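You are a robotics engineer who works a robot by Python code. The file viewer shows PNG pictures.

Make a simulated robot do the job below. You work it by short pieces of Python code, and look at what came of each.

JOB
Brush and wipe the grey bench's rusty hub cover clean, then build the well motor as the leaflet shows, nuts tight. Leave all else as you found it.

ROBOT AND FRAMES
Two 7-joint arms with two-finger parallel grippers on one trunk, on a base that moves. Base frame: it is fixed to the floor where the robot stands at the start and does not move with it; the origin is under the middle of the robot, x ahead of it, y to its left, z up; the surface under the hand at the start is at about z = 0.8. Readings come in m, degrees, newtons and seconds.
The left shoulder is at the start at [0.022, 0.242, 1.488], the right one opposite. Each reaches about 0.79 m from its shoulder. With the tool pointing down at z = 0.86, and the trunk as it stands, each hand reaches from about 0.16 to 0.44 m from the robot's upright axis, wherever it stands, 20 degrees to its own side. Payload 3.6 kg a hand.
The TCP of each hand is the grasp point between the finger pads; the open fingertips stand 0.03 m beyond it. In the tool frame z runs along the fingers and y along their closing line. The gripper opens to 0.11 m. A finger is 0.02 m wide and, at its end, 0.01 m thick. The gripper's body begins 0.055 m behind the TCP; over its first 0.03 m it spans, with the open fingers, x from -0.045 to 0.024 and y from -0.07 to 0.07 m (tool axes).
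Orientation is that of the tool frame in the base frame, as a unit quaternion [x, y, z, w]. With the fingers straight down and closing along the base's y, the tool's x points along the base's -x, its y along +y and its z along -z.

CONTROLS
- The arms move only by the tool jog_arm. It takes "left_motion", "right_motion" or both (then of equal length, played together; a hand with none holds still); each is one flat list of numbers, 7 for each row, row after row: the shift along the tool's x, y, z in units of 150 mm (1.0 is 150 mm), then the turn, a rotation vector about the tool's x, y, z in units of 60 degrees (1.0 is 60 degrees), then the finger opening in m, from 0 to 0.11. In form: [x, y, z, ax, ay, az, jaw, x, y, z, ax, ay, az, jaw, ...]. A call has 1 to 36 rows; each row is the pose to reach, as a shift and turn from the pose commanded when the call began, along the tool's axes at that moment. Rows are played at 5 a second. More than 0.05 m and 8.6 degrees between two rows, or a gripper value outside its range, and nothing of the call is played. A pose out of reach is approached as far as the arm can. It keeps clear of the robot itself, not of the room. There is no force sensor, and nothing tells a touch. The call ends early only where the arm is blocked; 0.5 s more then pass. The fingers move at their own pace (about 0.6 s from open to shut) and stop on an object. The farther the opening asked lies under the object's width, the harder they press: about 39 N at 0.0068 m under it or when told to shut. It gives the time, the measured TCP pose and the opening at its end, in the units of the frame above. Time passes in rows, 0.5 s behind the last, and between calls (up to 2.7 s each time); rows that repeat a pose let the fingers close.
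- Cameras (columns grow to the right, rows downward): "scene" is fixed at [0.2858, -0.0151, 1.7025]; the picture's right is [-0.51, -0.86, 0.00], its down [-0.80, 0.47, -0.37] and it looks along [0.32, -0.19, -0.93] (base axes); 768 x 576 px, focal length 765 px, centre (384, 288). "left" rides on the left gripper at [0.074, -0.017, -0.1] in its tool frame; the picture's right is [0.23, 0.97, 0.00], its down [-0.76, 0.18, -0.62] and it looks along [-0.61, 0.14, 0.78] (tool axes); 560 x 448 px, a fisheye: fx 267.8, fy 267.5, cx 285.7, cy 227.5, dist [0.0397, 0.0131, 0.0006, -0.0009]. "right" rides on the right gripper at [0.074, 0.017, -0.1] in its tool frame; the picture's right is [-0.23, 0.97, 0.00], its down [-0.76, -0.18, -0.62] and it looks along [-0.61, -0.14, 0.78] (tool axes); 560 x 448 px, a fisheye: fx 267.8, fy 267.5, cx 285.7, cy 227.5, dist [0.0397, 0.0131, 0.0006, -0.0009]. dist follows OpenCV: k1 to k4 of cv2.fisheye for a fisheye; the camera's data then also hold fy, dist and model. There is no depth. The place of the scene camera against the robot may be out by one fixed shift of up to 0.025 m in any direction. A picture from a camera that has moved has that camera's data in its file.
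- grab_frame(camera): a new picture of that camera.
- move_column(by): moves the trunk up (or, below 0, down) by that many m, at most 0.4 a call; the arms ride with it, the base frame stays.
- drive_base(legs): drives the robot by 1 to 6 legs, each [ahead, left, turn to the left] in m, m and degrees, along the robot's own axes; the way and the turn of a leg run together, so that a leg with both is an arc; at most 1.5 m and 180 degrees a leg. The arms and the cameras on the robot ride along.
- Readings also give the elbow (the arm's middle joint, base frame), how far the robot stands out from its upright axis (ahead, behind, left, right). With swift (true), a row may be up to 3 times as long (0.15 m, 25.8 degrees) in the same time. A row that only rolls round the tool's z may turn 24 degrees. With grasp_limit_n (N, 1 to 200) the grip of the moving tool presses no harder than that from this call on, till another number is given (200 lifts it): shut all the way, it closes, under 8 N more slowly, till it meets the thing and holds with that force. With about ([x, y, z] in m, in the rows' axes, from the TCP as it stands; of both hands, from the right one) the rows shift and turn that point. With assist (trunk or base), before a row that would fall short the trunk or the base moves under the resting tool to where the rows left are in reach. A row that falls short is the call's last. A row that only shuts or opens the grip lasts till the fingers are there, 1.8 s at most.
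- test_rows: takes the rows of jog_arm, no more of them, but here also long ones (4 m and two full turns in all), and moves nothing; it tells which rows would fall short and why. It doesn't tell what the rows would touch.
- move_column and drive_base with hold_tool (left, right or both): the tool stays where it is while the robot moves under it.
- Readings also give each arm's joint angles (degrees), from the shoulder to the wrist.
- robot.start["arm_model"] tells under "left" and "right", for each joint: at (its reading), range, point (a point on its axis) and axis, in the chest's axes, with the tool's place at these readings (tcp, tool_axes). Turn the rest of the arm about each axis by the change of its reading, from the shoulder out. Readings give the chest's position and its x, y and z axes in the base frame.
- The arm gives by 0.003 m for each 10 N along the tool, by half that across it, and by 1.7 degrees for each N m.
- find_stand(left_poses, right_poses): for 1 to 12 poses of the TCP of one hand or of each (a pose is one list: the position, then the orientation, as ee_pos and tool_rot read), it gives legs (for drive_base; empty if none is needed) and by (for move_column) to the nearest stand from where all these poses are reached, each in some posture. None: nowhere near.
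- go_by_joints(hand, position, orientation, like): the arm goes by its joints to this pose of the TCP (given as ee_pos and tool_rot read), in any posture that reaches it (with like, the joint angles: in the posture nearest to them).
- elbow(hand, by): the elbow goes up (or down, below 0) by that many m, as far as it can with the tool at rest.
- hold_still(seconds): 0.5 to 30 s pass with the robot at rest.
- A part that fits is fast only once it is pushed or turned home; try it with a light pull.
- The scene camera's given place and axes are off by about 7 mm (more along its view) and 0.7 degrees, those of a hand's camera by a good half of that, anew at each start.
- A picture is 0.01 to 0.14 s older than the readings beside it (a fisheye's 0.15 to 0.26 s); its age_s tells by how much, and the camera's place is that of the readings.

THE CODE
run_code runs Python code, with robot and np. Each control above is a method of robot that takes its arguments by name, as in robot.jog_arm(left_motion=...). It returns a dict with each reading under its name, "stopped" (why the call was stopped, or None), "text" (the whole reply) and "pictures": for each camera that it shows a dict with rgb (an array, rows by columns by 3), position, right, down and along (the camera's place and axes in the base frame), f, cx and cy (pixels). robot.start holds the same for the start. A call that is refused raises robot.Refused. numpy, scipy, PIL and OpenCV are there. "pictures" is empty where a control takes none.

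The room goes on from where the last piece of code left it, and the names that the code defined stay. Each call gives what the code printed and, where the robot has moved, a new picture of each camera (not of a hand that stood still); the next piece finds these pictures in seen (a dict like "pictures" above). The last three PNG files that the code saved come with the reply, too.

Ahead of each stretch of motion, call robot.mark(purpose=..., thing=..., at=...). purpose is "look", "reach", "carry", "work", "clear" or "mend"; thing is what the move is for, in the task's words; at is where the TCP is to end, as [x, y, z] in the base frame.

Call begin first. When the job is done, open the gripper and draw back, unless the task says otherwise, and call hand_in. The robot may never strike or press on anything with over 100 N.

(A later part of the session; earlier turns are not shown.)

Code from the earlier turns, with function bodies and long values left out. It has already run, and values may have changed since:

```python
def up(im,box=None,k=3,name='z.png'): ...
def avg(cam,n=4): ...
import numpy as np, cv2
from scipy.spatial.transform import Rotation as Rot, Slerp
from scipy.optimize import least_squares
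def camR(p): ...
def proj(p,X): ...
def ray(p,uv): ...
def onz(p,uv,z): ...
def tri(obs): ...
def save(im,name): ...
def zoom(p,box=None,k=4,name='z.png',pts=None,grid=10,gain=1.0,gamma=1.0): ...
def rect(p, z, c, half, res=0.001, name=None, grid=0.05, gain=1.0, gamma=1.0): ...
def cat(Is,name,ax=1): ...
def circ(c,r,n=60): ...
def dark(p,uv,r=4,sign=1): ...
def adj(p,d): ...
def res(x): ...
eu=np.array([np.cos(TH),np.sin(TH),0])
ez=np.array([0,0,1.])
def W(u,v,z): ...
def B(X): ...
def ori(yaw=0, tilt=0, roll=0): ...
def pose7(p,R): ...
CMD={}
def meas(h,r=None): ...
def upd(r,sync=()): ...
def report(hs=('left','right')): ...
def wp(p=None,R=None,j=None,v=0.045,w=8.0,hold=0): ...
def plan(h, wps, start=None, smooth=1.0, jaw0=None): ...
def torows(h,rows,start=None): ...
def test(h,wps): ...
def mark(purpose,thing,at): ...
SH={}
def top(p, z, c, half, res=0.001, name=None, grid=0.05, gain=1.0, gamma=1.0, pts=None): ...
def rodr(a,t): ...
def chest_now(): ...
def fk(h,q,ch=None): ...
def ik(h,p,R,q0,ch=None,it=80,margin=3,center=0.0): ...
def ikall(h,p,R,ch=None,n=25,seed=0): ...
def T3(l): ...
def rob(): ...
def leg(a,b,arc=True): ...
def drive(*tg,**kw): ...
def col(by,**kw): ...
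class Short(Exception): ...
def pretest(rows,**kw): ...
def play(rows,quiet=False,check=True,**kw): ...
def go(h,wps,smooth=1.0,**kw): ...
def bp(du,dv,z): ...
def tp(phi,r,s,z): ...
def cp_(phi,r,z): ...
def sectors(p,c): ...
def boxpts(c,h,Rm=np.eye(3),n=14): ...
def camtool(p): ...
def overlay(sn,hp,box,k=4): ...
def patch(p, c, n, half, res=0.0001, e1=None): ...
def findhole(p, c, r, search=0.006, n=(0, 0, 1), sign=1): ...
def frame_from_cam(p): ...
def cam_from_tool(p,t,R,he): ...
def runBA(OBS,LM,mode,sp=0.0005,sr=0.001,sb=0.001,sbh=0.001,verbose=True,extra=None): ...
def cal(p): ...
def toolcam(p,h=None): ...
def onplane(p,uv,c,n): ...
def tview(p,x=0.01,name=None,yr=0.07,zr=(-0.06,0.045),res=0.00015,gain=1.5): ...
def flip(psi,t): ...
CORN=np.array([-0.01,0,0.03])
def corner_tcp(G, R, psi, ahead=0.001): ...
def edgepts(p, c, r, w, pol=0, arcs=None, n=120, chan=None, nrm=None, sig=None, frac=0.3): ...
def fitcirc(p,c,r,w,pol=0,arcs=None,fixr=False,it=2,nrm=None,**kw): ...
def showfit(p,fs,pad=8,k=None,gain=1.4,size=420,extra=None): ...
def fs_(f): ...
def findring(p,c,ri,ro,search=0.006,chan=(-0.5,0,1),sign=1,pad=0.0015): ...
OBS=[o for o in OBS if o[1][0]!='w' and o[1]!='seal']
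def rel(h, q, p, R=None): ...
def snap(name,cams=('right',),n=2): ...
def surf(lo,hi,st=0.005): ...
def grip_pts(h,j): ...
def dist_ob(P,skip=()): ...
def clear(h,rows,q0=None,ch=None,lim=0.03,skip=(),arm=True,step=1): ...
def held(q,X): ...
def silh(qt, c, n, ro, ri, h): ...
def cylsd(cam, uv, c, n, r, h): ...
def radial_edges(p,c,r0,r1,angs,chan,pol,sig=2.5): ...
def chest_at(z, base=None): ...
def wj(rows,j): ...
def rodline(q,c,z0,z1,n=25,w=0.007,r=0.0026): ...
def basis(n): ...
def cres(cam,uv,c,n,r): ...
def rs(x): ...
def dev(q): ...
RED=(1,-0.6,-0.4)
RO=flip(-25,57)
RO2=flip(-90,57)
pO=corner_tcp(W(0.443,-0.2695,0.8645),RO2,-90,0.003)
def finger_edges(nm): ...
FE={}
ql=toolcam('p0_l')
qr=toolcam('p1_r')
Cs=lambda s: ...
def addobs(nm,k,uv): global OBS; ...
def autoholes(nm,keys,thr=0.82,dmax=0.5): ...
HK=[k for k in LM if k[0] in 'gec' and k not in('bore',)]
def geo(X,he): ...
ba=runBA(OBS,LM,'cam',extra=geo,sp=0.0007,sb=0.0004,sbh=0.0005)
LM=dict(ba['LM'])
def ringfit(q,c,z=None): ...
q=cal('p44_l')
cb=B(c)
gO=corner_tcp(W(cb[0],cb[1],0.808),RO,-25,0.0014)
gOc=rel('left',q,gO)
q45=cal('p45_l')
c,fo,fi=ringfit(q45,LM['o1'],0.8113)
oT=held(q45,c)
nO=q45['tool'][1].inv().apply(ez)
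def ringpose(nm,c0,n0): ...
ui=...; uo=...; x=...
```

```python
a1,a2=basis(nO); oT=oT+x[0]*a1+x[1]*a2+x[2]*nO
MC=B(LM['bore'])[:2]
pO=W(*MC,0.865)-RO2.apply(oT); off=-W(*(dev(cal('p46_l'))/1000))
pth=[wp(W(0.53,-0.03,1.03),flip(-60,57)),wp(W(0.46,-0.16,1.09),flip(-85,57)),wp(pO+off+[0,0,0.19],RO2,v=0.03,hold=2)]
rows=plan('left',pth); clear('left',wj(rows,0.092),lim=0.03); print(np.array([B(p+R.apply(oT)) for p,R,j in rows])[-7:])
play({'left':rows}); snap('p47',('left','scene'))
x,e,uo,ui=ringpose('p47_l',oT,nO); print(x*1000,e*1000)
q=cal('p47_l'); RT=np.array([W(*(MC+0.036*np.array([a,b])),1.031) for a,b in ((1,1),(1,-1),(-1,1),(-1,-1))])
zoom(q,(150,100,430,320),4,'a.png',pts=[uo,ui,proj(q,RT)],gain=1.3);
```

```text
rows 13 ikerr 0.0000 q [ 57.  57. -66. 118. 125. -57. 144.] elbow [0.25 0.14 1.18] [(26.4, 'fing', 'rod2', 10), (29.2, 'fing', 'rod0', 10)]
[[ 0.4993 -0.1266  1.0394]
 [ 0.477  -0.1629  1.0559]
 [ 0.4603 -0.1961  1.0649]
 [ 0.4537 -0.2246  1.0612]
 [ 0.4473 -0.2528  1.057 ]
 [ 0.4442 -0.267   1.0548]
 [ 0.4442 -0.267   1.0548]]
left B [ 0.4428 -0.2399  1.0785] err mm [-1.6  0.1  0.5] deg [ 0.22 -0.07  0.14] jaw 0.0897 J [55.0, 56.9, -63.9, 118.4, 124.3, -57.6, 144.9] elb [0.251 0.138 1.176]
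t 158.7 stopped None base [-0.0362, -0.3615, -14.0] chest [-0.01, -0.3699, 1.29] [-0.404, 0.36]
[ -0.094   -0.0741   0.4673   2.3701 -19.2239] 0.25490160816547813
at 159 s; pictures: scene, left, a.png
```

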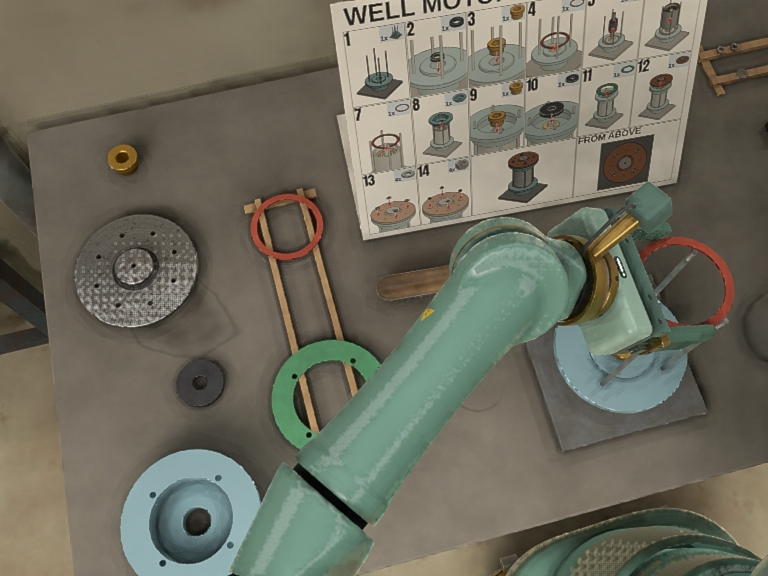

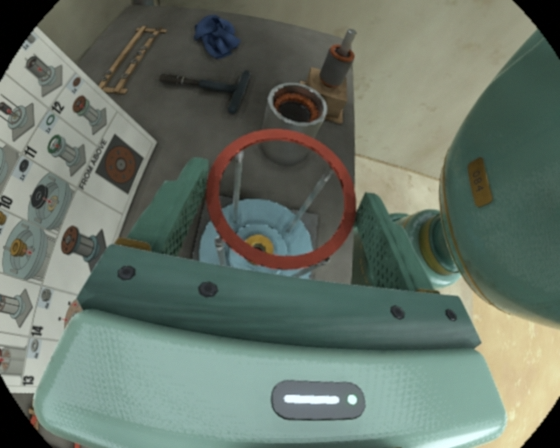

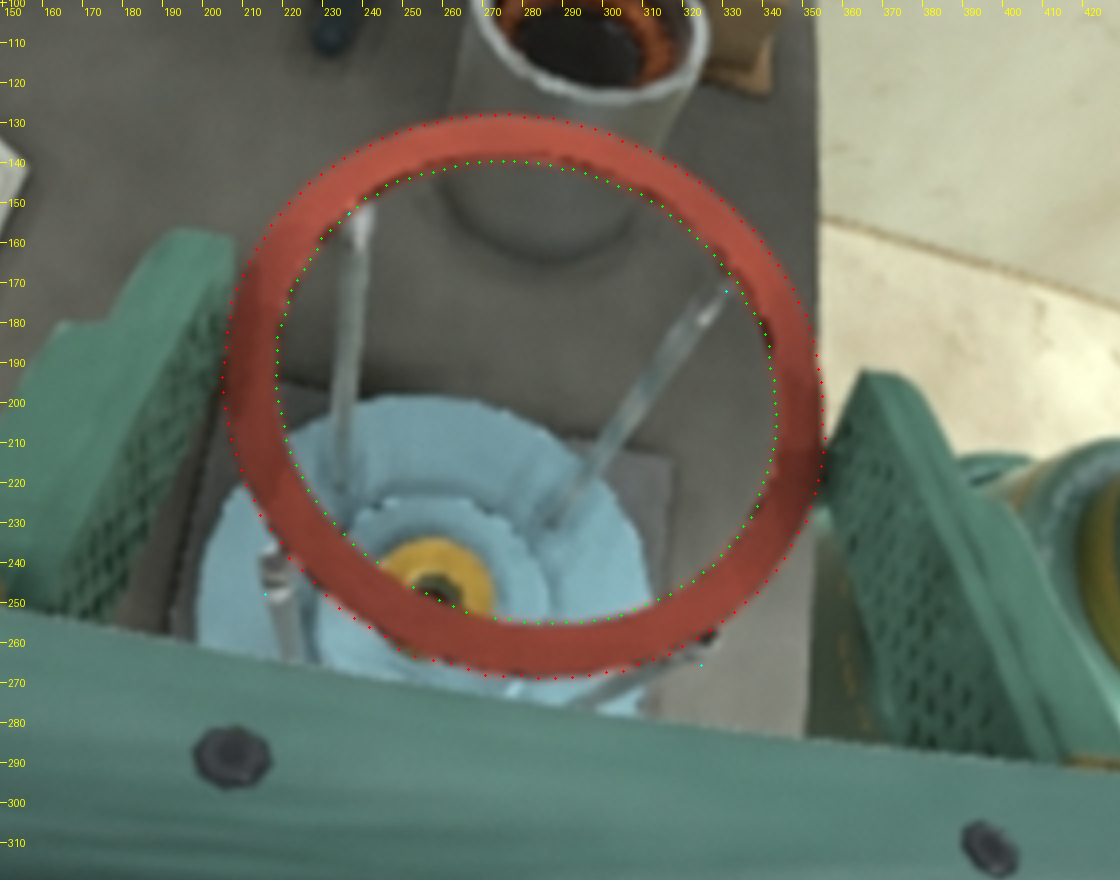

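```python
print(proj(q,W(*MC,0.8768)),dev(q),B(q['tool'][0]+q['tool'][1].apply(oT)))
print(B(onz(q,np.array([(217.5,237.5),(326.5,257.5)]),1.031)),B(onz(q,np.array([(217.5,237.5),(326.5,257.5)]),1.04)))
for nm in ('p1_s','p36_r','p13_l','p28_r','p44_s'):
    qq=cal(nm); Is=[]
Is=[]
for nm,i in (('p44_s',3),('p44_s',2),('p13_l',2),('p13_l',3),('p28_r',3),('p37_r',3)):
    qq=cal(nm); P=np.array([RT[i]+[0,0,d] for d in (-0.01,-0.005,0,0.005,0.01)]); u_=proj(qq,P); c=u_[2]
    Is.append(zoom(qq,(c[0]-18,c[1]-18,c[0]+18,c[1]+18),8,None,pts=[u_[[0,1,3,4]],u_[2]],grid=0))
cat(Is,'a.png');
```

```text
[257.4894 253.4746] [-1.0203 -1.8281  0.4438] [ 0.4433 -0.2687  1.0552]
[[ 0.4787 -0.2404  1.031 ]
 [ 0.4057 -0.2393  1.031 ]] [[ 0.4778 -0.238   1.04  ]
 [ 0.4088 -0.237   1.04  ]]
at 159 s; pictures: a.png
```

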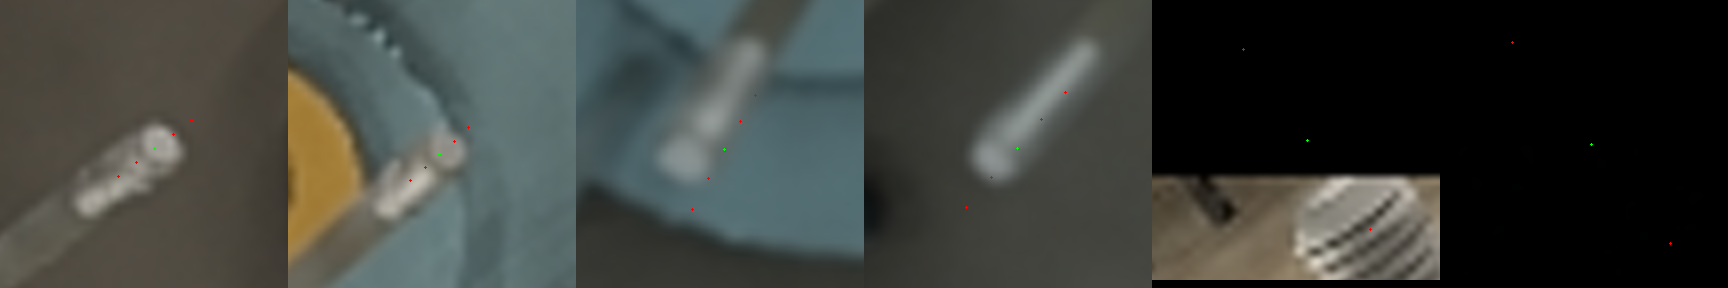

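```python
go('left',[wp(CMD['left'][0]+W(-0.0005,0,-0.013),v=0.008,hold=1)]); snap('p48',('left','scene'))
q=cal('p48_l'); print(dev(q),B(q['tool'][0]+q['tool'][1].apply(oT)))
RT[:,2]=1.033
zoom(q,(150,100,430,320),4,'a.png',pts=[proj(q,RT),proj(q,circ(W(*MC,0.8768),0.0188,24)),proj(q,circ(W(*MC,0.864),0.075,48))],gain=1.3);
```

```text
left B [ 0.442  -0.2422  1.0664] err mm [-2.  -2.1  1.4] deg [ 0.04 -0.06  0.21] jaw 0.0897 J [53.6, 56.5, -64.2, 117.7, 123.3, -56.7, 143.3] elb [0.248 0.136 1.172]
t 160.2 stopped None base [-0.0362, -0.3615, -14.0] chest [-0.01, -0.3699, 1.29] [-0.404, 0.36]
[-0.7622 -1.8622  1.6753] [ 0.443  -0.2688  1.0435]
at 160 s; pictures: scene, left, a.png
```

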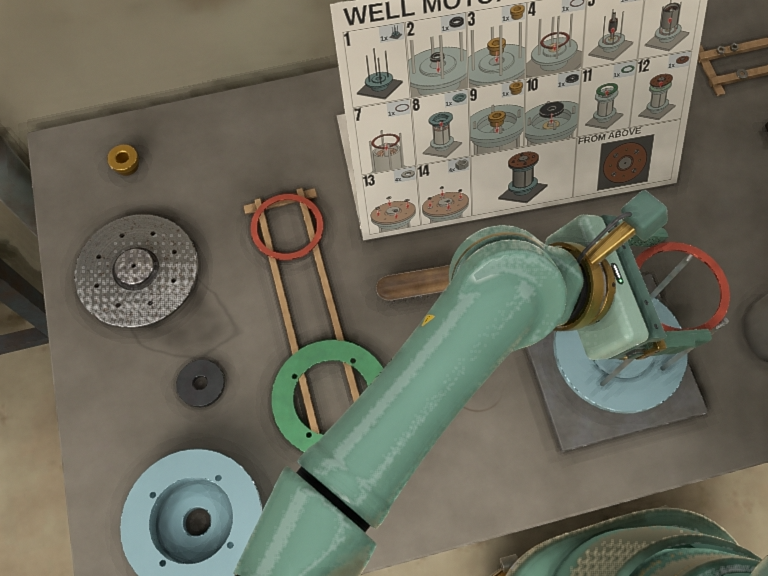

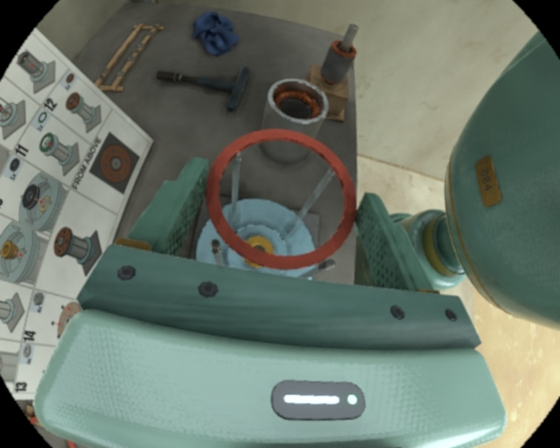

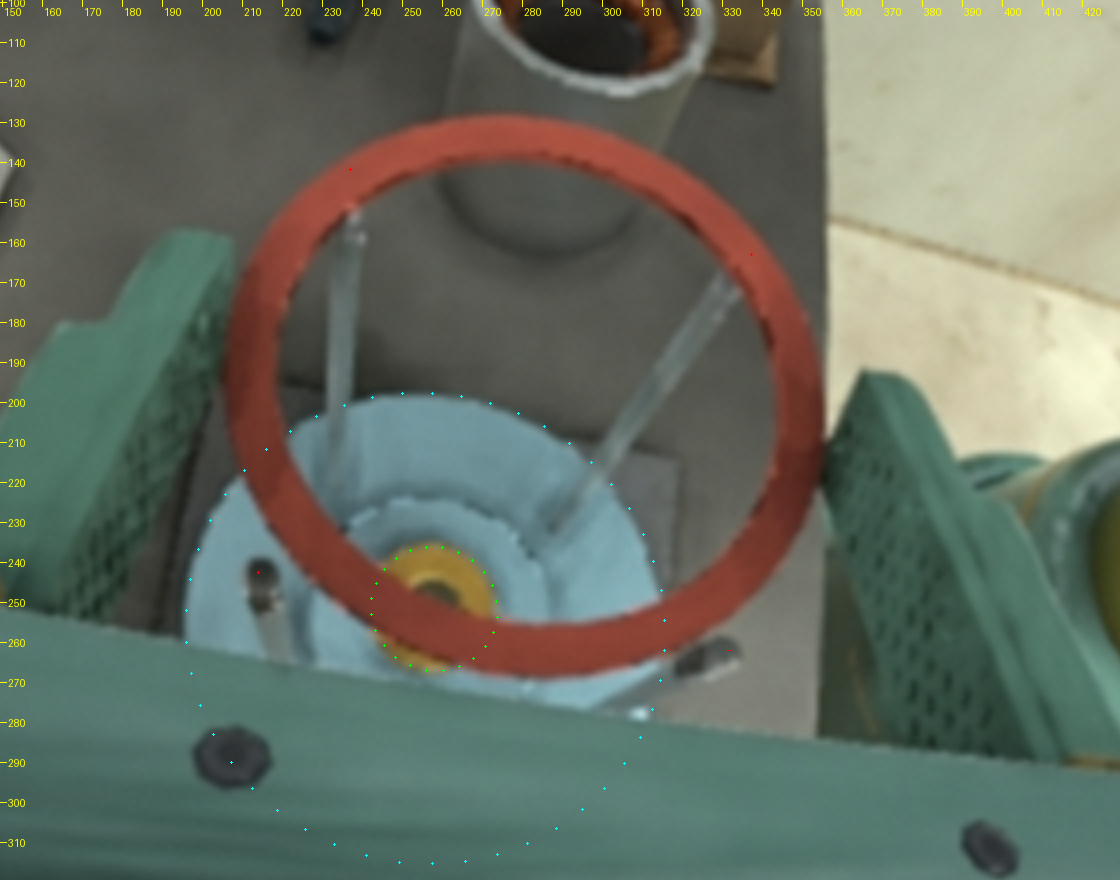

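```python
p0_=CMD['left'][0]+W(-0.0004,-0.0006,0)
go('left',[wp(p0_+[0,0,-0.02],v=0.01),wp(p0_+[0,0,-0.15],v=0.02),wp(p0_+[0,0,-0.166],v=0.008,hold=2)]); snap('p49',('left','scene'))
q=cal('p49_l'); x,e,uo,ui=ringpose('p49_l',oT,nO); print(x*1000,e*1000); oc=q['tool'][0]+q['tool'][1].apply(oT+x[0]*a1+x[1]*a2+x[2]*nO); print(dev(q),B(oc),'corner',B(q['tool'][0]+q['tool'][1].apply(CORN)))
fb=fitcirc(q,W(*MC,0.8768),0.0188,0.002,0,chan=(1,0,-1),arcs=[(170,370)]); print(fs_(fb))
zoom(q,(150,100,430,320),4,'a.png',pts=[fb['uv'],proj(q,circ(W(*MC,0.868),0.0365,48))],gain=1.3);
```

```text
left B [ 0.4424 -0.242   0.8998] err mm [-1.2 -1.4  0.8] deg [ 0.04 -0.06  0.21] jaw 0.0897 J [36.6, 46.0, -65.6, 96.2, 121.8, -51.5, 116.1] elb [0.232 0.093 1.098]
t 163.3 stopped None base [-0.0362, -0.3615, -14.0] chest [-0.01, -0.3699, 1.29] [-0.404, 0.36]
[ -0.1361  -0.1785   0.8131   0.1715 -10.839 ] 0.21537145658867204
[-0.5427 -2.2182  0.6312] [ 0.4429 -0.2696  0.8773] corner [ 0.443  -0.2626  0.8749]
c [ 443.84 -270.04  876.8 ] r 18.99 n 67/67 rms 0.10
at 163 s; pictures: scene, left, a.png
```

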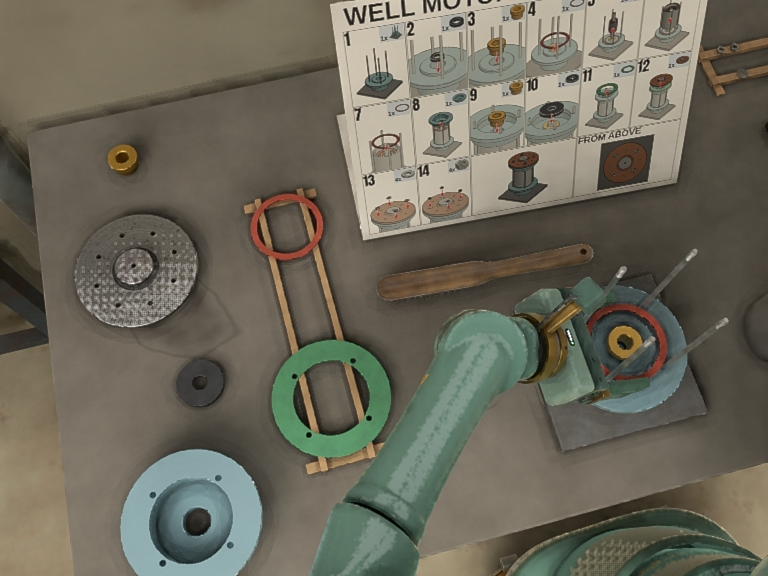

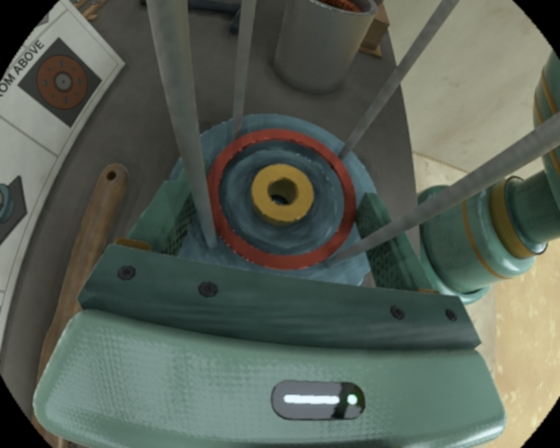

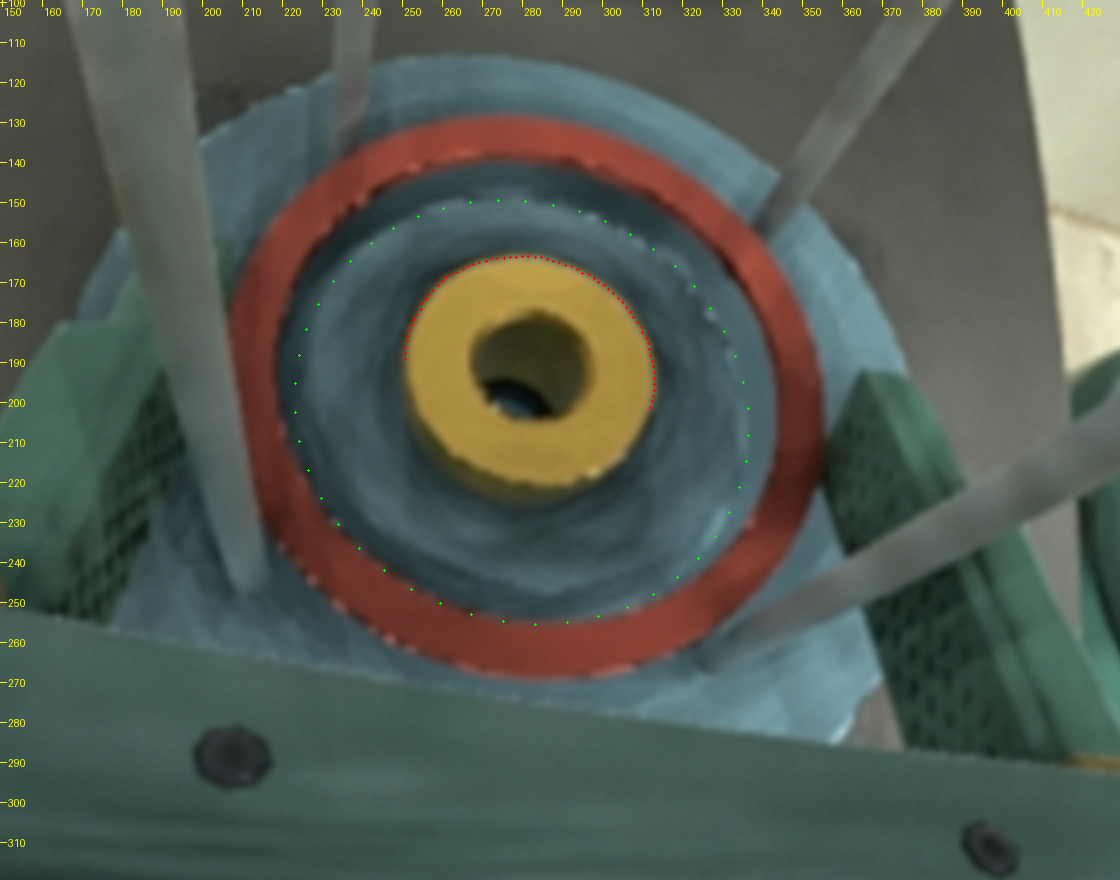

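```python
p0_=CMD['left'][0]+W(0.0008,-0.0003,0)
go('left',[wp(p0_+[0,0,-0.0138],v=0.005,hold=2)]); snap('p50',('left',)); q=cal('p50_l'); print(dev(q),'corner',B(q['tool'][0]+q['tool'][1].apply(CORN)))
x,e,uo,ui=ringpose('p50_l',oT,nO); print(x*1000,e*1000)
if abs(x[4])<0.06:
    mark('clear','first O-ring',CMD['left'][0])
    go('left',[wp(j=0.10,hold=2)]); snap('p51',('left','scene'))
    q=cal('p51_l'); c,fo,fi=ringfit(q,W(*MC,0.864)); fb=fitcirc(q,W(*MC,0.8768),0.0188,0.002,0,chan=(1,0,-1),arcs=[(170,370)]); print(fs_(fo),fs_(fi),fs_(fb))
    qs=cal('p51_s'); cs,fos,fis=ringfit(qs,W(*MC,0.864)); print(T3([(q,proj(q,c)),(qs,proj(qs,cs))]))
    zoom(q,(150,100,430,320),4,'a.png',gain=1.3);
```

```text
left B [ 0.4424 -0.243   0.8869] err mm [-1.9 -2.   1.7] deg [-0.08 -0.04  0.1 ] jaw 0.0897 J [35.6, 44.6, -65.3, 93.6, 122.4, -51.8, 113.7] elb [0.232 0.088 1.089]
t 164.3 stopped None base [-0.0362, -0.3615, -14.0] chest [-0.0102, -0.3698, 1.29] [-0.404, 0.36]
[-1.2492 -1.4269  1.4423] corner [ 0.4431 -0.2621  0.8619]
[ -0.098   -0.1727   1.1841  -2.2793 -58.3499] 0.2185693758643241
left B [ 0.4428 -0.2431  0.8869] err mm [-1.6 -2.1  1.7] deg [-0.08 -0.04  0.1 ] jaw 0.0996 J [35.6, 44.5, -65.3, 93.5, 122.5, -51.8, 113.6] elb [0.232 0.088 1.089]
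t 165.1 stopped None base [-0.0362, -0.3615, -14.0] chest [-0.0101, -0.3699, 1.29] [-0.404, 0.36]
c [ 443.06 -269.19  864.  ] r 46.22 n 104/111 rms 0.16 c [ 442.58 -269.57  864.  ] r 38.81 n 119/120 rms 0.16 c [ 442.91 -269.01  876.8 ] r 18.96 n 67/67 rms 0.14
(array([ 0.443 , -0.2698,  0.8643]), [[-0.1, -0.9], [-0.4, 0.3]])
at 165 s; pictures: scene, left, a.png
```

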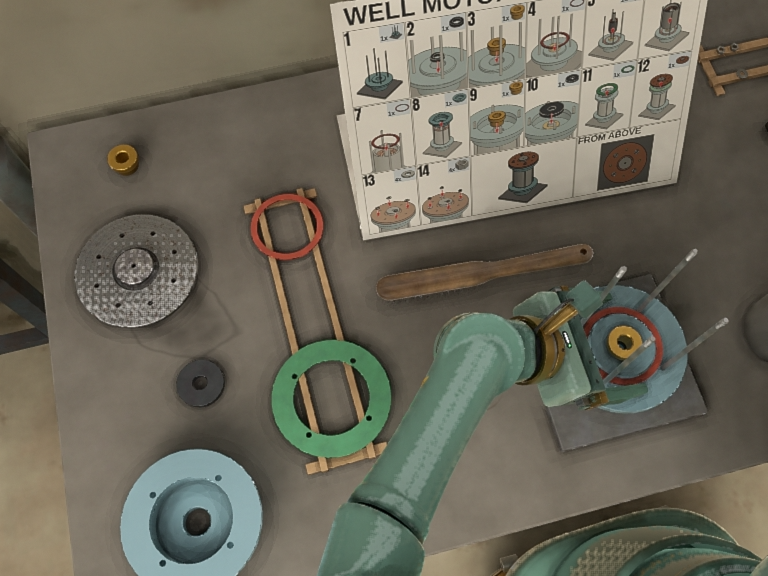

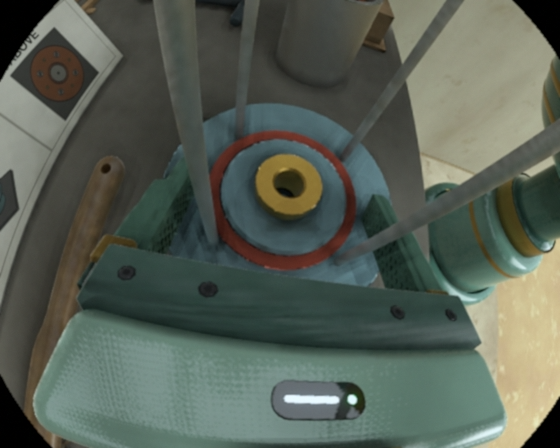

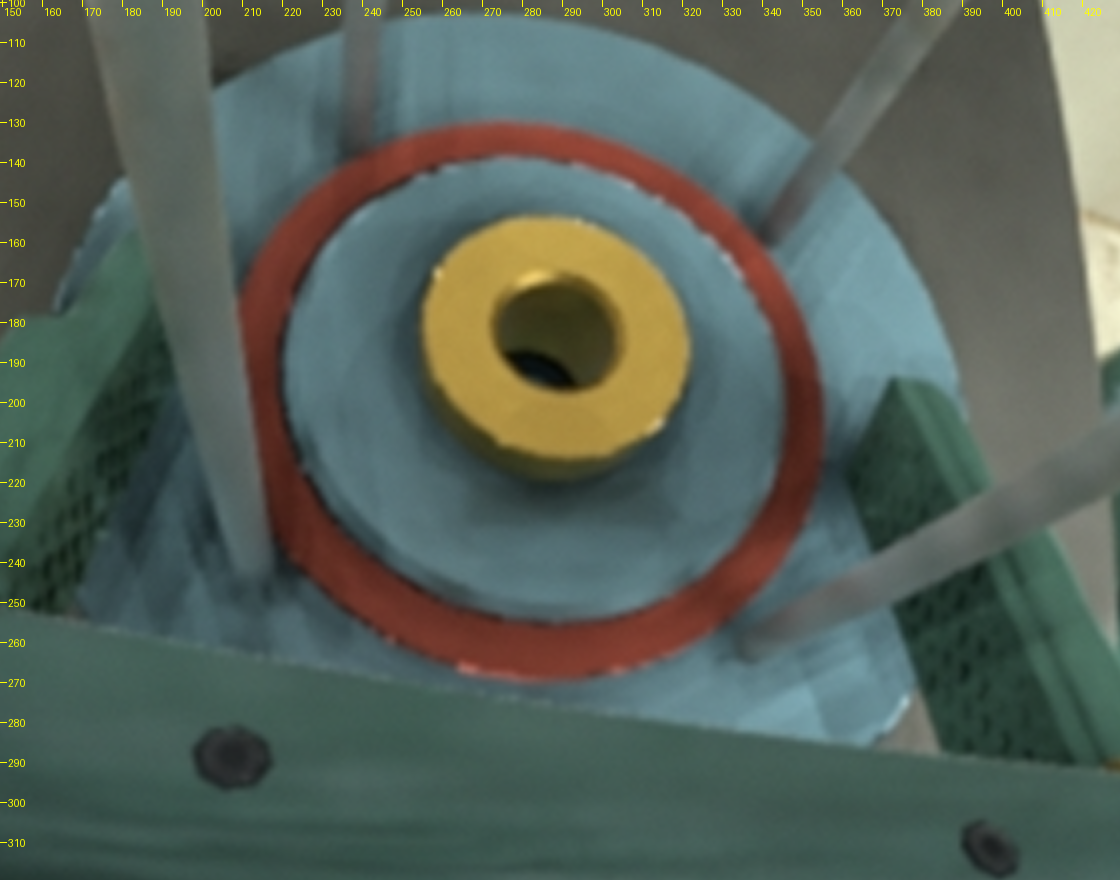

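```python
p0_=CMD['left'][0]; obsL=(W(0.45,-0.13,0.94),flip(-92,66))
rows=plan('left',[wp(p0_+W(0,0.012,0.015),v=0.015),wp(p0_+W(0,0.06,0.035),v=0.03),wp(*obsL,hold=1)]); clear('left',rows,lim=0.02)
mark('clear','first O-ring',obsL[0]); play({'left':rows})
mark('reach','rotor',W(0.36,-0.622,0.985))
col(0.14,hold_tool='both')
RR=ori(-90); preR=W(0.36,-0.622,1.04)
rows=plan('right',[wp(preR+[0,0,0.02],RR,0.04),wp(preR,v=0.012,hold=2)])
fut=plan('right',[wp(W(0.36,-0.622,0.985)),wp(W(0.36,-0.622,1.10)),wp(W(0.442,-0.40,1.11)),wp(W(0.442,-0.27,1.09)),wp(W(0.442,-0.27,1.03))],start=rows[-1][:2]); print(pretest({'right':rows+fut})); clear('right',rows+fut,skip=('rotor','shaft'))
```

```text
rows 6 ikerr 0.0001 q [ 34.  56. -56.  88. 153. -73. 100.] elbow [0.2  0.13 1.13] [(-0.5, 'fing', 'base', 0), (8.7, 'fing', 'rod2', 0), (13.3, 'fing', 'rod0', 0)]
left B [ 0.4489 -0.1313  0.9428] err mm [-1.1 -1.3  2.8] deg [-0.22  0.03  0.3 ] jaw 0.0996 J [32.6, 56.4, -54.8, 88.7, 152.4, -72.1, 99.9] elb [0.199 0.134 1.128]
t 166.8 stopped None base [-0.0362, -0.3616, -14.0] chest [-0.01, -0.37, 1.29] [-0.404, 0.36]
left B [ 0.4494 -0.1306  0.9389] err mm [0. 0. 0.] deg [0. 0. 0.] jaw 0.0996 J [30.9, 33.6, -56.3, 45.7, 155.7, -87.0, 82.6] elb [0.226 0.039 1.197]
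right B [ 0.463  -0.6426  1.1187] err mm [0. 0. 0.] deg [0. 0. 0.] jaw 0.0398 J [73.0, 66.8, -91.6, 113.5, -122.5, 79.4, -46.7] elb [ 0.254 -0.869  1.379]
t 169.2 stopped None base [-0.0362, -0.3615, -14.0] chest [-0.0276, -0.3665, 1.427] [-0.544, 0.22]
[[0.9707, -0.2397, -0.0169], [0.2398, 0.9708, 0.0002], [0.0164, -0.0042, 0.9999]] [0.459, 0.32, 0.468, 0.584]
(True, 'every row is in reach')
rows 22 ikerr 0.0001 q [  66.   -3.  -98.   73. -140.   93.  -35.] elbow [ 0.38 -0.54  1.29] [(23.1, 'fing', 'rod0', 21), (23.1, 'fing', 'rod1', 21), (23.1, 'fing', 'rod2', 21), (23.1, 'fing', 'rod3', 21)]
at 169 s; pictures: scene, left
```

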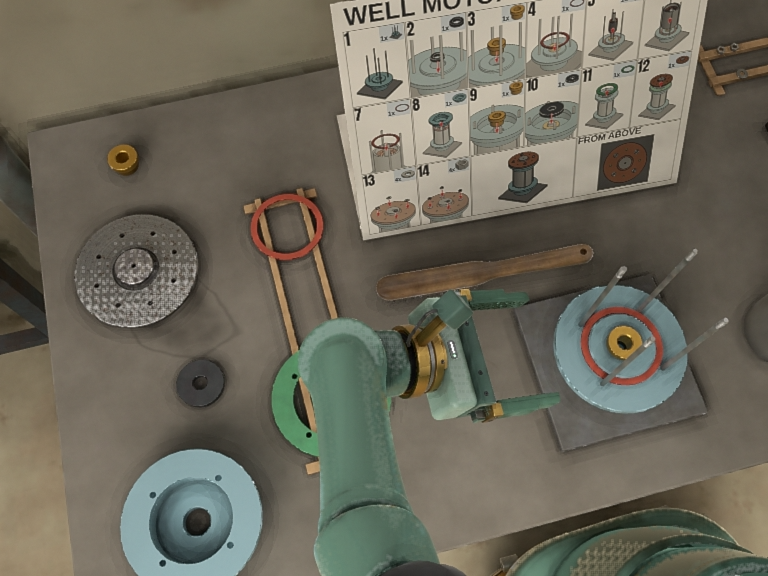

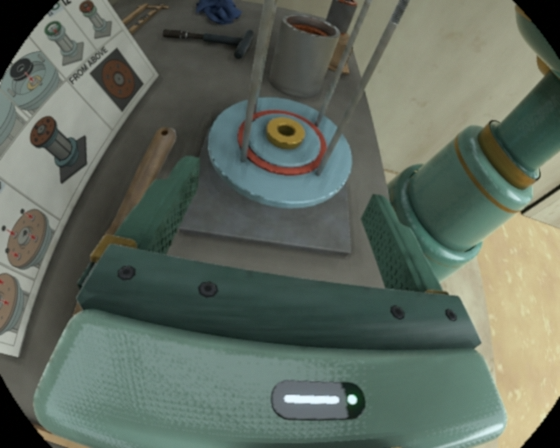

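```python
snap('p52',('left','scene'))
play({'right':rows}); snap('p53',('right',))
q=cal('p53_r'); ft=fitcirc(q,W(0.36,-0.622,0.982),0.008,0.003,-1); print(fs_(ft))
ob=[(q,ft['cuv'])]
for nm in ('p43_r','p17_r','p2_r'):
    qq=cal(nm); f=fitcirc(qq,W(0.36,-0.622,0.982),0.008,0.004,0); print(nm,fs_(f)); ob.append((qq,f['cuv']))
print(T3(ob))
cat([zoom(q,(200,90,370,260),4,None,gain=1.3,pts=[ft['uv']]),zoom(SH['p48_l'],(300,15,370,130),6,None,gain=1.5),zoom(SH['p17_r'],(45,5,185,95),5,None,gain=1.5)],'a.png');
```

```text
right B [ 0.3588 -0.6198  1.0408] err mm [-1.2  2.2  0.8] deg [0.07 0.09 0.15] jaw 0.0398 J [64.4, 63.9, -102.7, 126.1, -146.0, 81.6, -41.6] elb [ 0.253 -0.863  1.35 ]
t 170.7 stopped None base [-0.0362, -0.3616, -14.0] chest [-0.0273, -0.3664, 1.4267] [-0.544, 0.22]
c [ 361.31 -619.47  982.  ] r 8.77 n 51/94 rms 0.24
p43_r c [ 363.2  -619.26  982.  ] r 7.78 n 116/119 rms 0.22
p17_r c [ 364.5  -619.66  982.  ] r 7.72 n 92/107 rms 0.17
p2_r c [ 361.84 -620.36  982.  ] r 7.77 n 111/120 rms 0.34
(array([ 0.3622, -0.62  ,  0.9805]), [[1.5, -0.6], [0.2, 0.5], [-0.7, 0.3], [0.1, -0.7]])
at 171 s; pictures: scene, right, a.png
```

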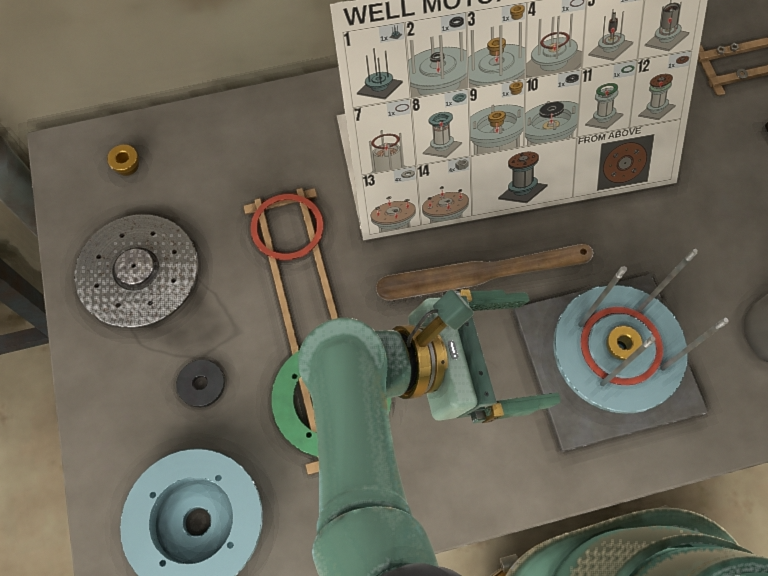

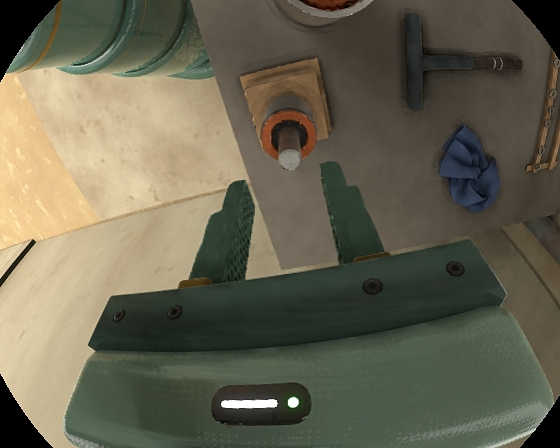

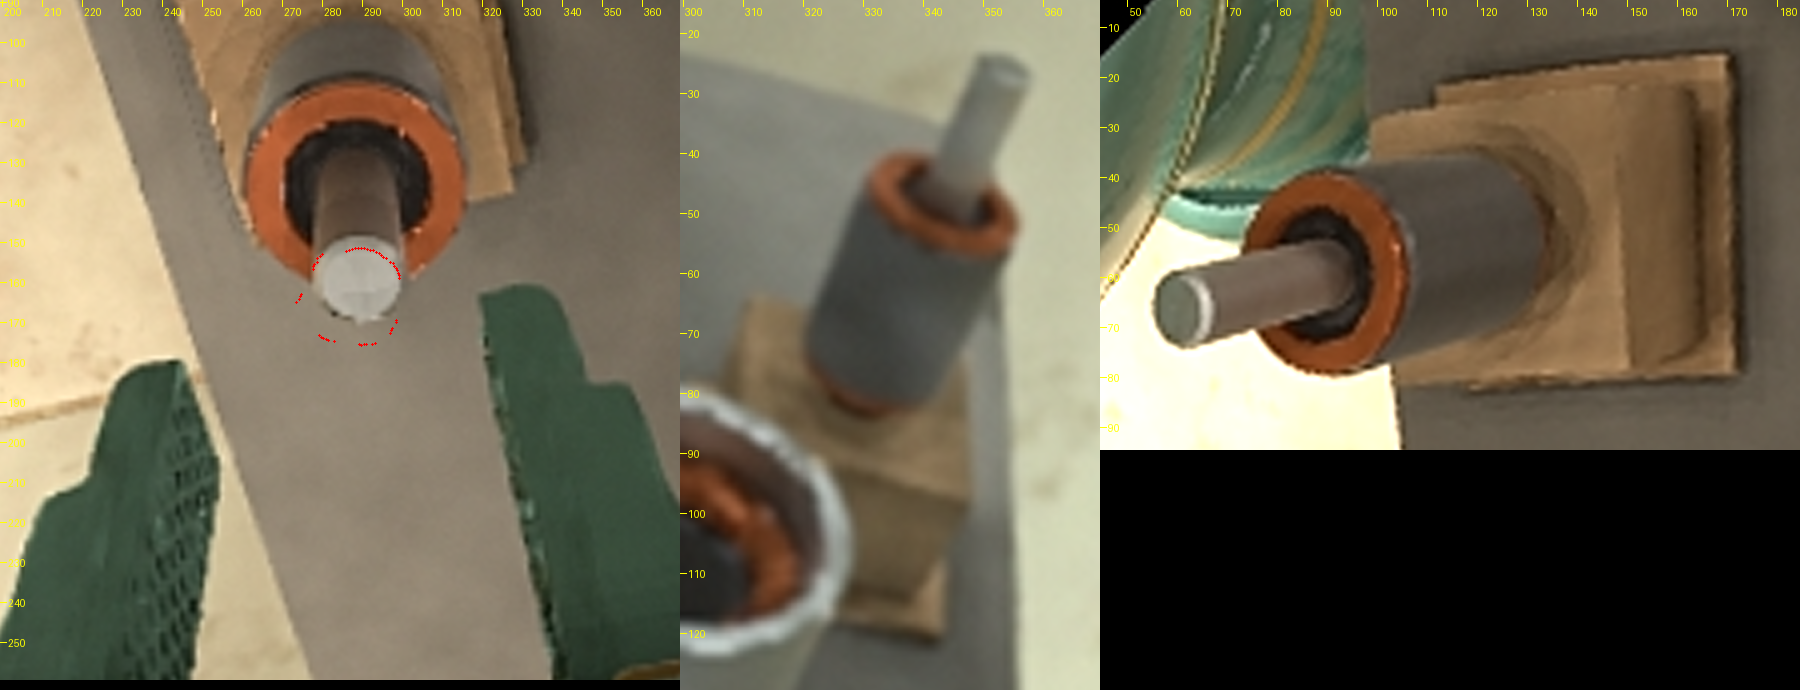

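```python
ob[0]=(q,np.array([289.3,159.3])); print(T3(ob)); ct=onz(q,ob[0][1],0.980); fo=fitcirc(q,ct*[1,1,0]+[0,0,0.937],0.0205,0.003,-1,chan=RED,arcs=[(-60,240)]); print(B(ct),fs_(fo))
fo2=fitcirc(cal('p43_r'),W(0.362,-0.62,0.937),0.0205,0.003,-1,chan=RED); fo3=fitcirc(cal('p17_r'),W(0.362,-0.62,0.937),0.0205,0.003,-1,chan=RED); print(T3([(q,fo['cuv']),(cal('p43_r'),fo2['cuv']),(cal('p17_r'),fo3['cuv'])]))
gR=ct*[1,1,0]+[0,0,0.975]; gRc=rel('right',q,gR)
mark('reach','rotor',gR)
go('right',[wp(gRc+[0,0,0.035],j=0.032,v=0.02),wp(gRc,v=0.018,hold=1),wp(j=0.0,hold=1)],grasp_limit_n=200); snap('p54',('right',))
mark('carry','rotor',W(*MC,1.02))
go('right',[wp(gRc+[0,0,0.05],v=0.015),wp(gRc+[0,0,0.135],v=0.03),wp(W(0.442,-0.40,1.115),v=0.035),wp(W(0.442,-0.365,1.10),v=0.012,hold=2)]); snap('p55',('right','left','scene'))
cat([zoom(SH['p54_r'],(220,110,350,280),4,None,gain=1.3),zoom(SH['p55_r'],(220,110,350,280),4,None,gain=1.3),zoom(SH['p55_l'],(240,0,380,160),5,None,gain=1.4)],'a.png');
```

```text
(array([ 0.3627, -0.6194,  0.98  ]), [[0.5, 2.9], [0.3, -0.3], [-0.0, -0.4], [0.5, -1.0]])
[ 0.3629 -0.6172  0.98  ] c [ 362.98 -616.77  937.  ] r 21.84 n 97/98 rms 0.22
(array([ 0.3622, -0.6192,  0.9328]), [[-0.4, 1.2], [0.1, -0.5], [0.1, -0.4]])
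right B [ 0.3625 -0.6174  0.9766] err mm [-0.9  2.1  1.5] deg [ 0.02 -0.16  0.15] jaw 0.0156 J [56.8, 58.2, -103.5, 115.7, -149.0, 73.4, -38.9] elb [ 0.262 -0.846  1.315]
t 172.6 stopped None base [-0.0362, -0.3615, -14.0] chest [-0.0274, -0.3663, 1.4267] [-0.544, 0.22]
right B [ 0.442  -0.363   1.1007] err mm [-0.   2.   0.7] deg [ 0.02 -0.16  0.15] jaw 0.0156 J [73.6, 15.8, -95.3, 98.4, -138.8, 99.6, -34.0] elb [ 0.397 -0.649  1.334]
t 176.7 stopped None base [-0.0362, -0.3615, -14.0] chest [-0.0283, -0.3657, 1.4303] [-0.544, 0.22]
at 177 s; pictures: scene, right, a.png
```

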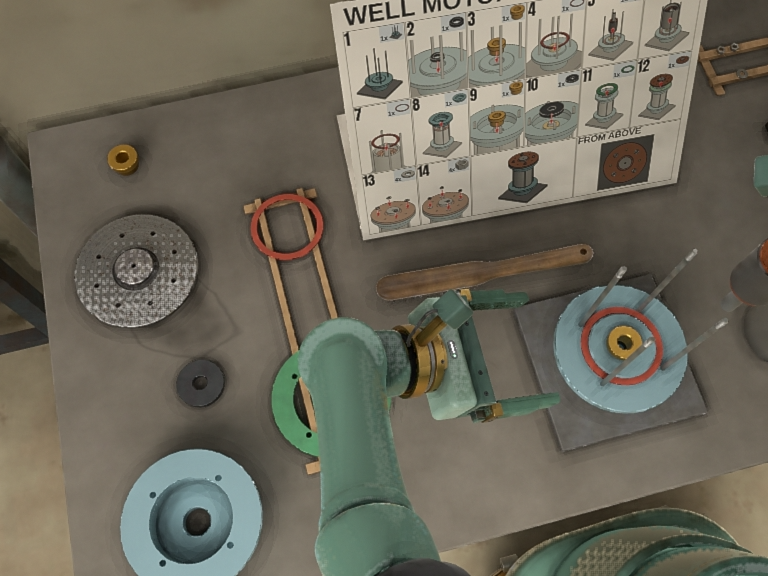

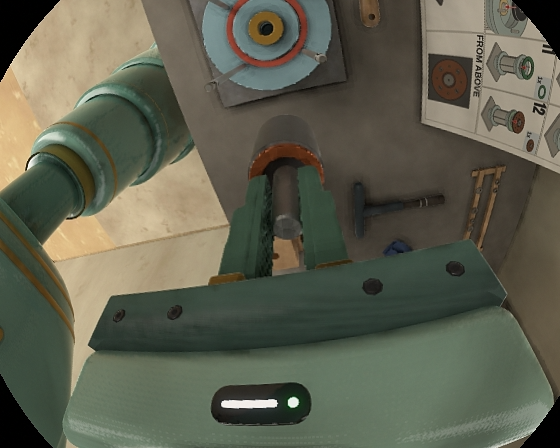

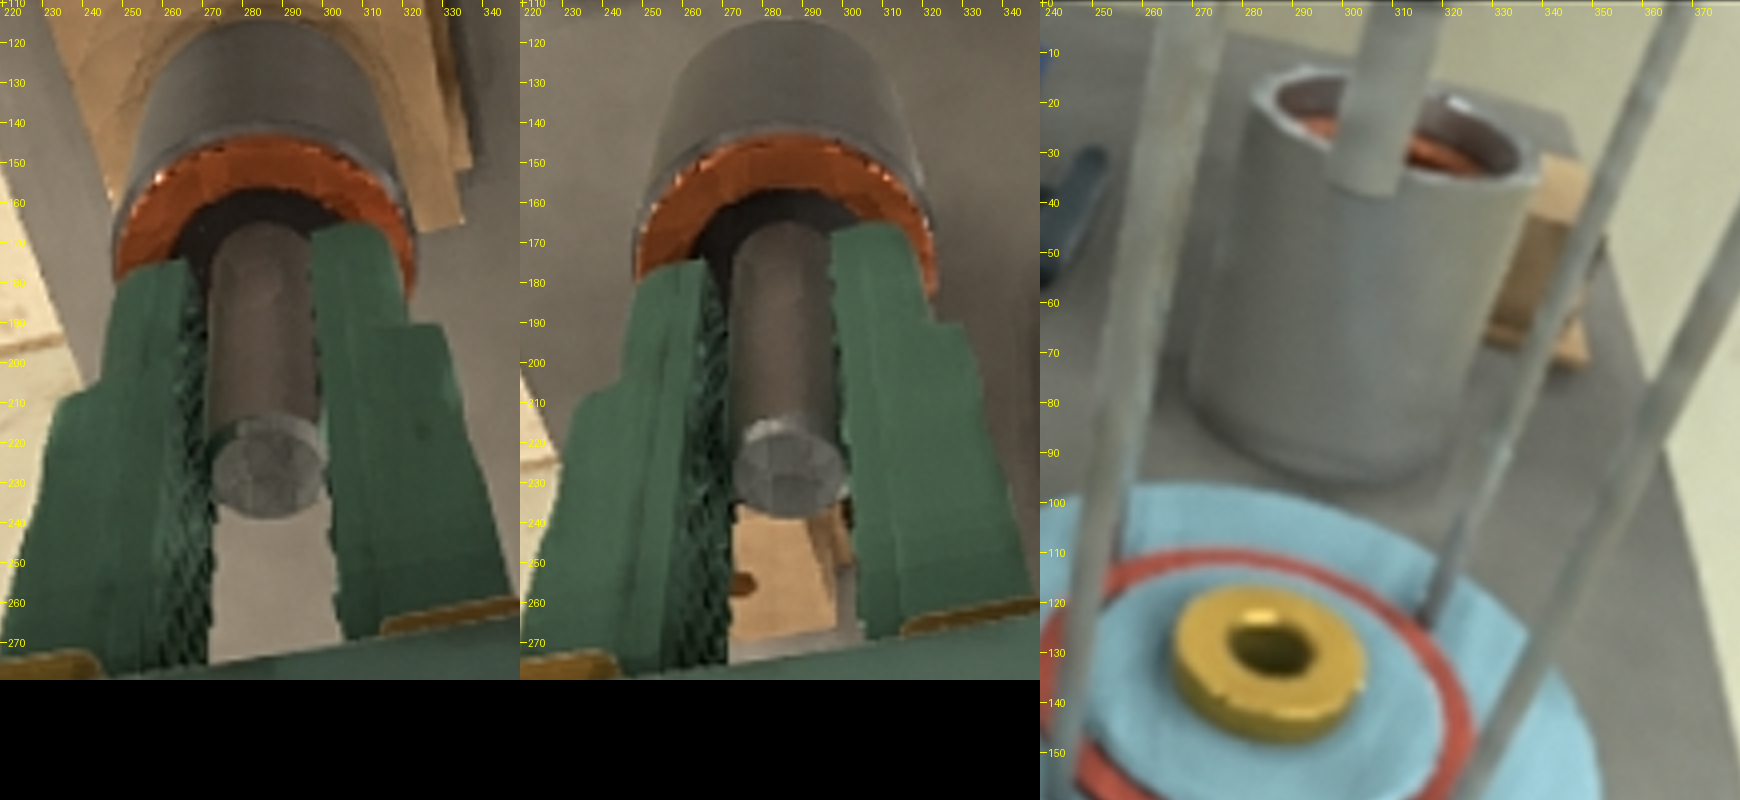

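```python
q=cal('p55_r'); ql=cal('p55_l'); qs=cal('p55_s')
fb=fitcirc(q,W(*MC,0.8768),0.0188,0.003,-1,chan=(1,0,-1)); print('bushing by right',fs_(fb),'tool',B(q['tool'][0]),dev(q))
fbl=fitcirc(ql,W(*MC,0.8768),0.0188,0.003,-1,chan=(1,0,-1),arcs=[(180,360)],fixr=True); print('by left',fs_(fbl))
qt=toolcam('p55_r'); ft=fitcirc(qt,np.array([0,0,-0.004]),0.0065,0.002,0,nrm=np.array([0,0,-1.]),arcs=None); fo=fitcirc(qt,np.array([0,0,0.043]),0.0218,0.003,-1,chan=RED,nrm=np.array([0,0,-1.]))
print(ft['c'],ft['r'],ft['n'],fo['c'],fo['r'],fo['n'])
ax=B(q['tool'][0]); Is=[]
Is.append(zoom(ql,(280,0,340,60),10,None,gain=1.6,pts=[proj(ql,circ(W(ax[0],ax[1],z),0.008,24)) for z in (0.935,0.93,0.925)]))
Is.append(zoom(qs,(708,270,768,330),10,None,gain=1.9,pts=[proj(qs,circ(W(ax[0],ax[1],z),0.008,24)) for z in (0.935,0.93,0.925)]))
Is.append(zoom(q,(240,2,290,52),12,None,gain=2,gamma=0.7))
cat(Is,'a.png');
```

```text
bushing by right c [ 443.73 -268.42  876.8 ] r 18.95 n 120/120 rms 0.14 tool [ 0.4425 -0.3643  1.1008] [0.5287 0.6524 0.761 ]
by left c [ 443.67 -269.71  876.8 ] r 18.80 n 60/61 rms 0.29
[-0.0006  0.0011 -0.004 ] 0.006149244346269081 39 [-0.0019  0.0002  0.043 ] 0.022893009670163285 62
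at 177 s; pictures: a.png
```

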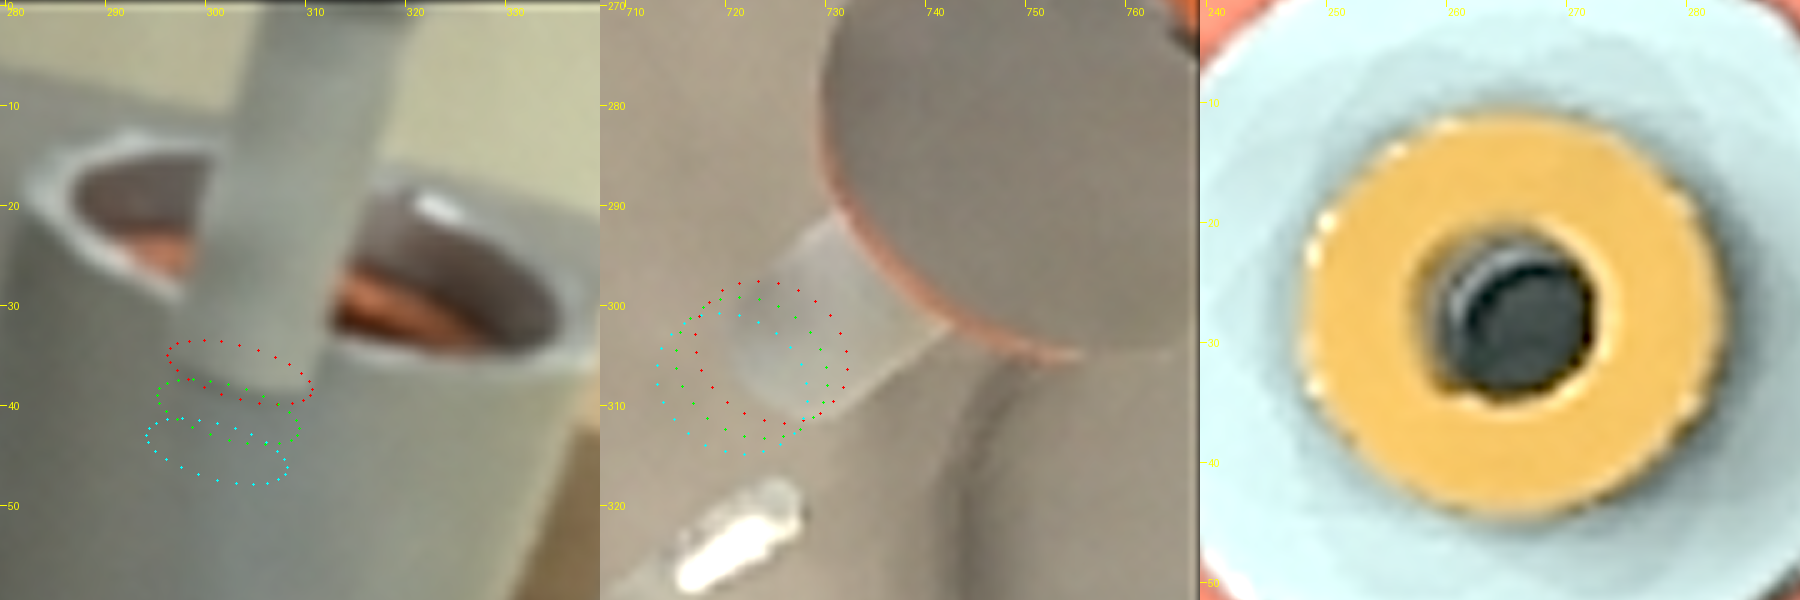

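```python
RR2=Rot.from_rotvec(eu*np.radians(0.7))*RR
tipT=np.array([-0.0035,0,0.166]); tgt=W(0.4435,-0.269,0.8768+0.007)-RR2.apply(tipT); pc=rel('right',q,tgt); print(B(pc))
go('right',[wp(pc+W(0,-0.02,0.025),RR2,v=0.025),wp(pc+[0,0,0.01],v=0.015),wp(pc,v=0.007,hold=2)]); snap('p56',('right','left','scene'))
q=cal('p56_r'); ql=cal('p56_l'); qs=cal('p56_s'); tip=q['tool'][0]+q['tool'][1].apply(tipT); print(B(tip),dev(q))
cat([zoom(ql,(255,75,320,155),10,None,gain=1.6,pts=[proj(ql,circ(tip,0.0078,24)),proj(ql,circ(W(0.4437,-0.2697,0.8768),0.0188,24))]),zoom(qs,(600,300,680,370),10,None,gain=1.9,pts=[proj(qs,circ(tip,0.0078,24)),proj(qs,circ(W(0.443,-0.2705,0.8768),0.0188,24))])],'a.png');
```

```text
[ 0.443  -0.2682  1.0491]
right B [ 0.4434 -0.2662  1.0496] err mm [0.4 2.  0.5] deg [0.19 0.04 0.15] jaw 0.0156 J [67.8, -2.7, -96.9, 75.2, -139.3, 93.5, -34.5] elb [ 0.382 -0.544  1.306]
t 178.8 stopped None base [-0.0362, -0.3615, -14.0] chest [-0.0282, -0.3653, 1.4303] [-0.544, 0.22]
[ 0.4437 -0.2687  0.8842] [0.6654 0.8161 1.159 ]
at 179 s; pictures: scene, right, a.png
```

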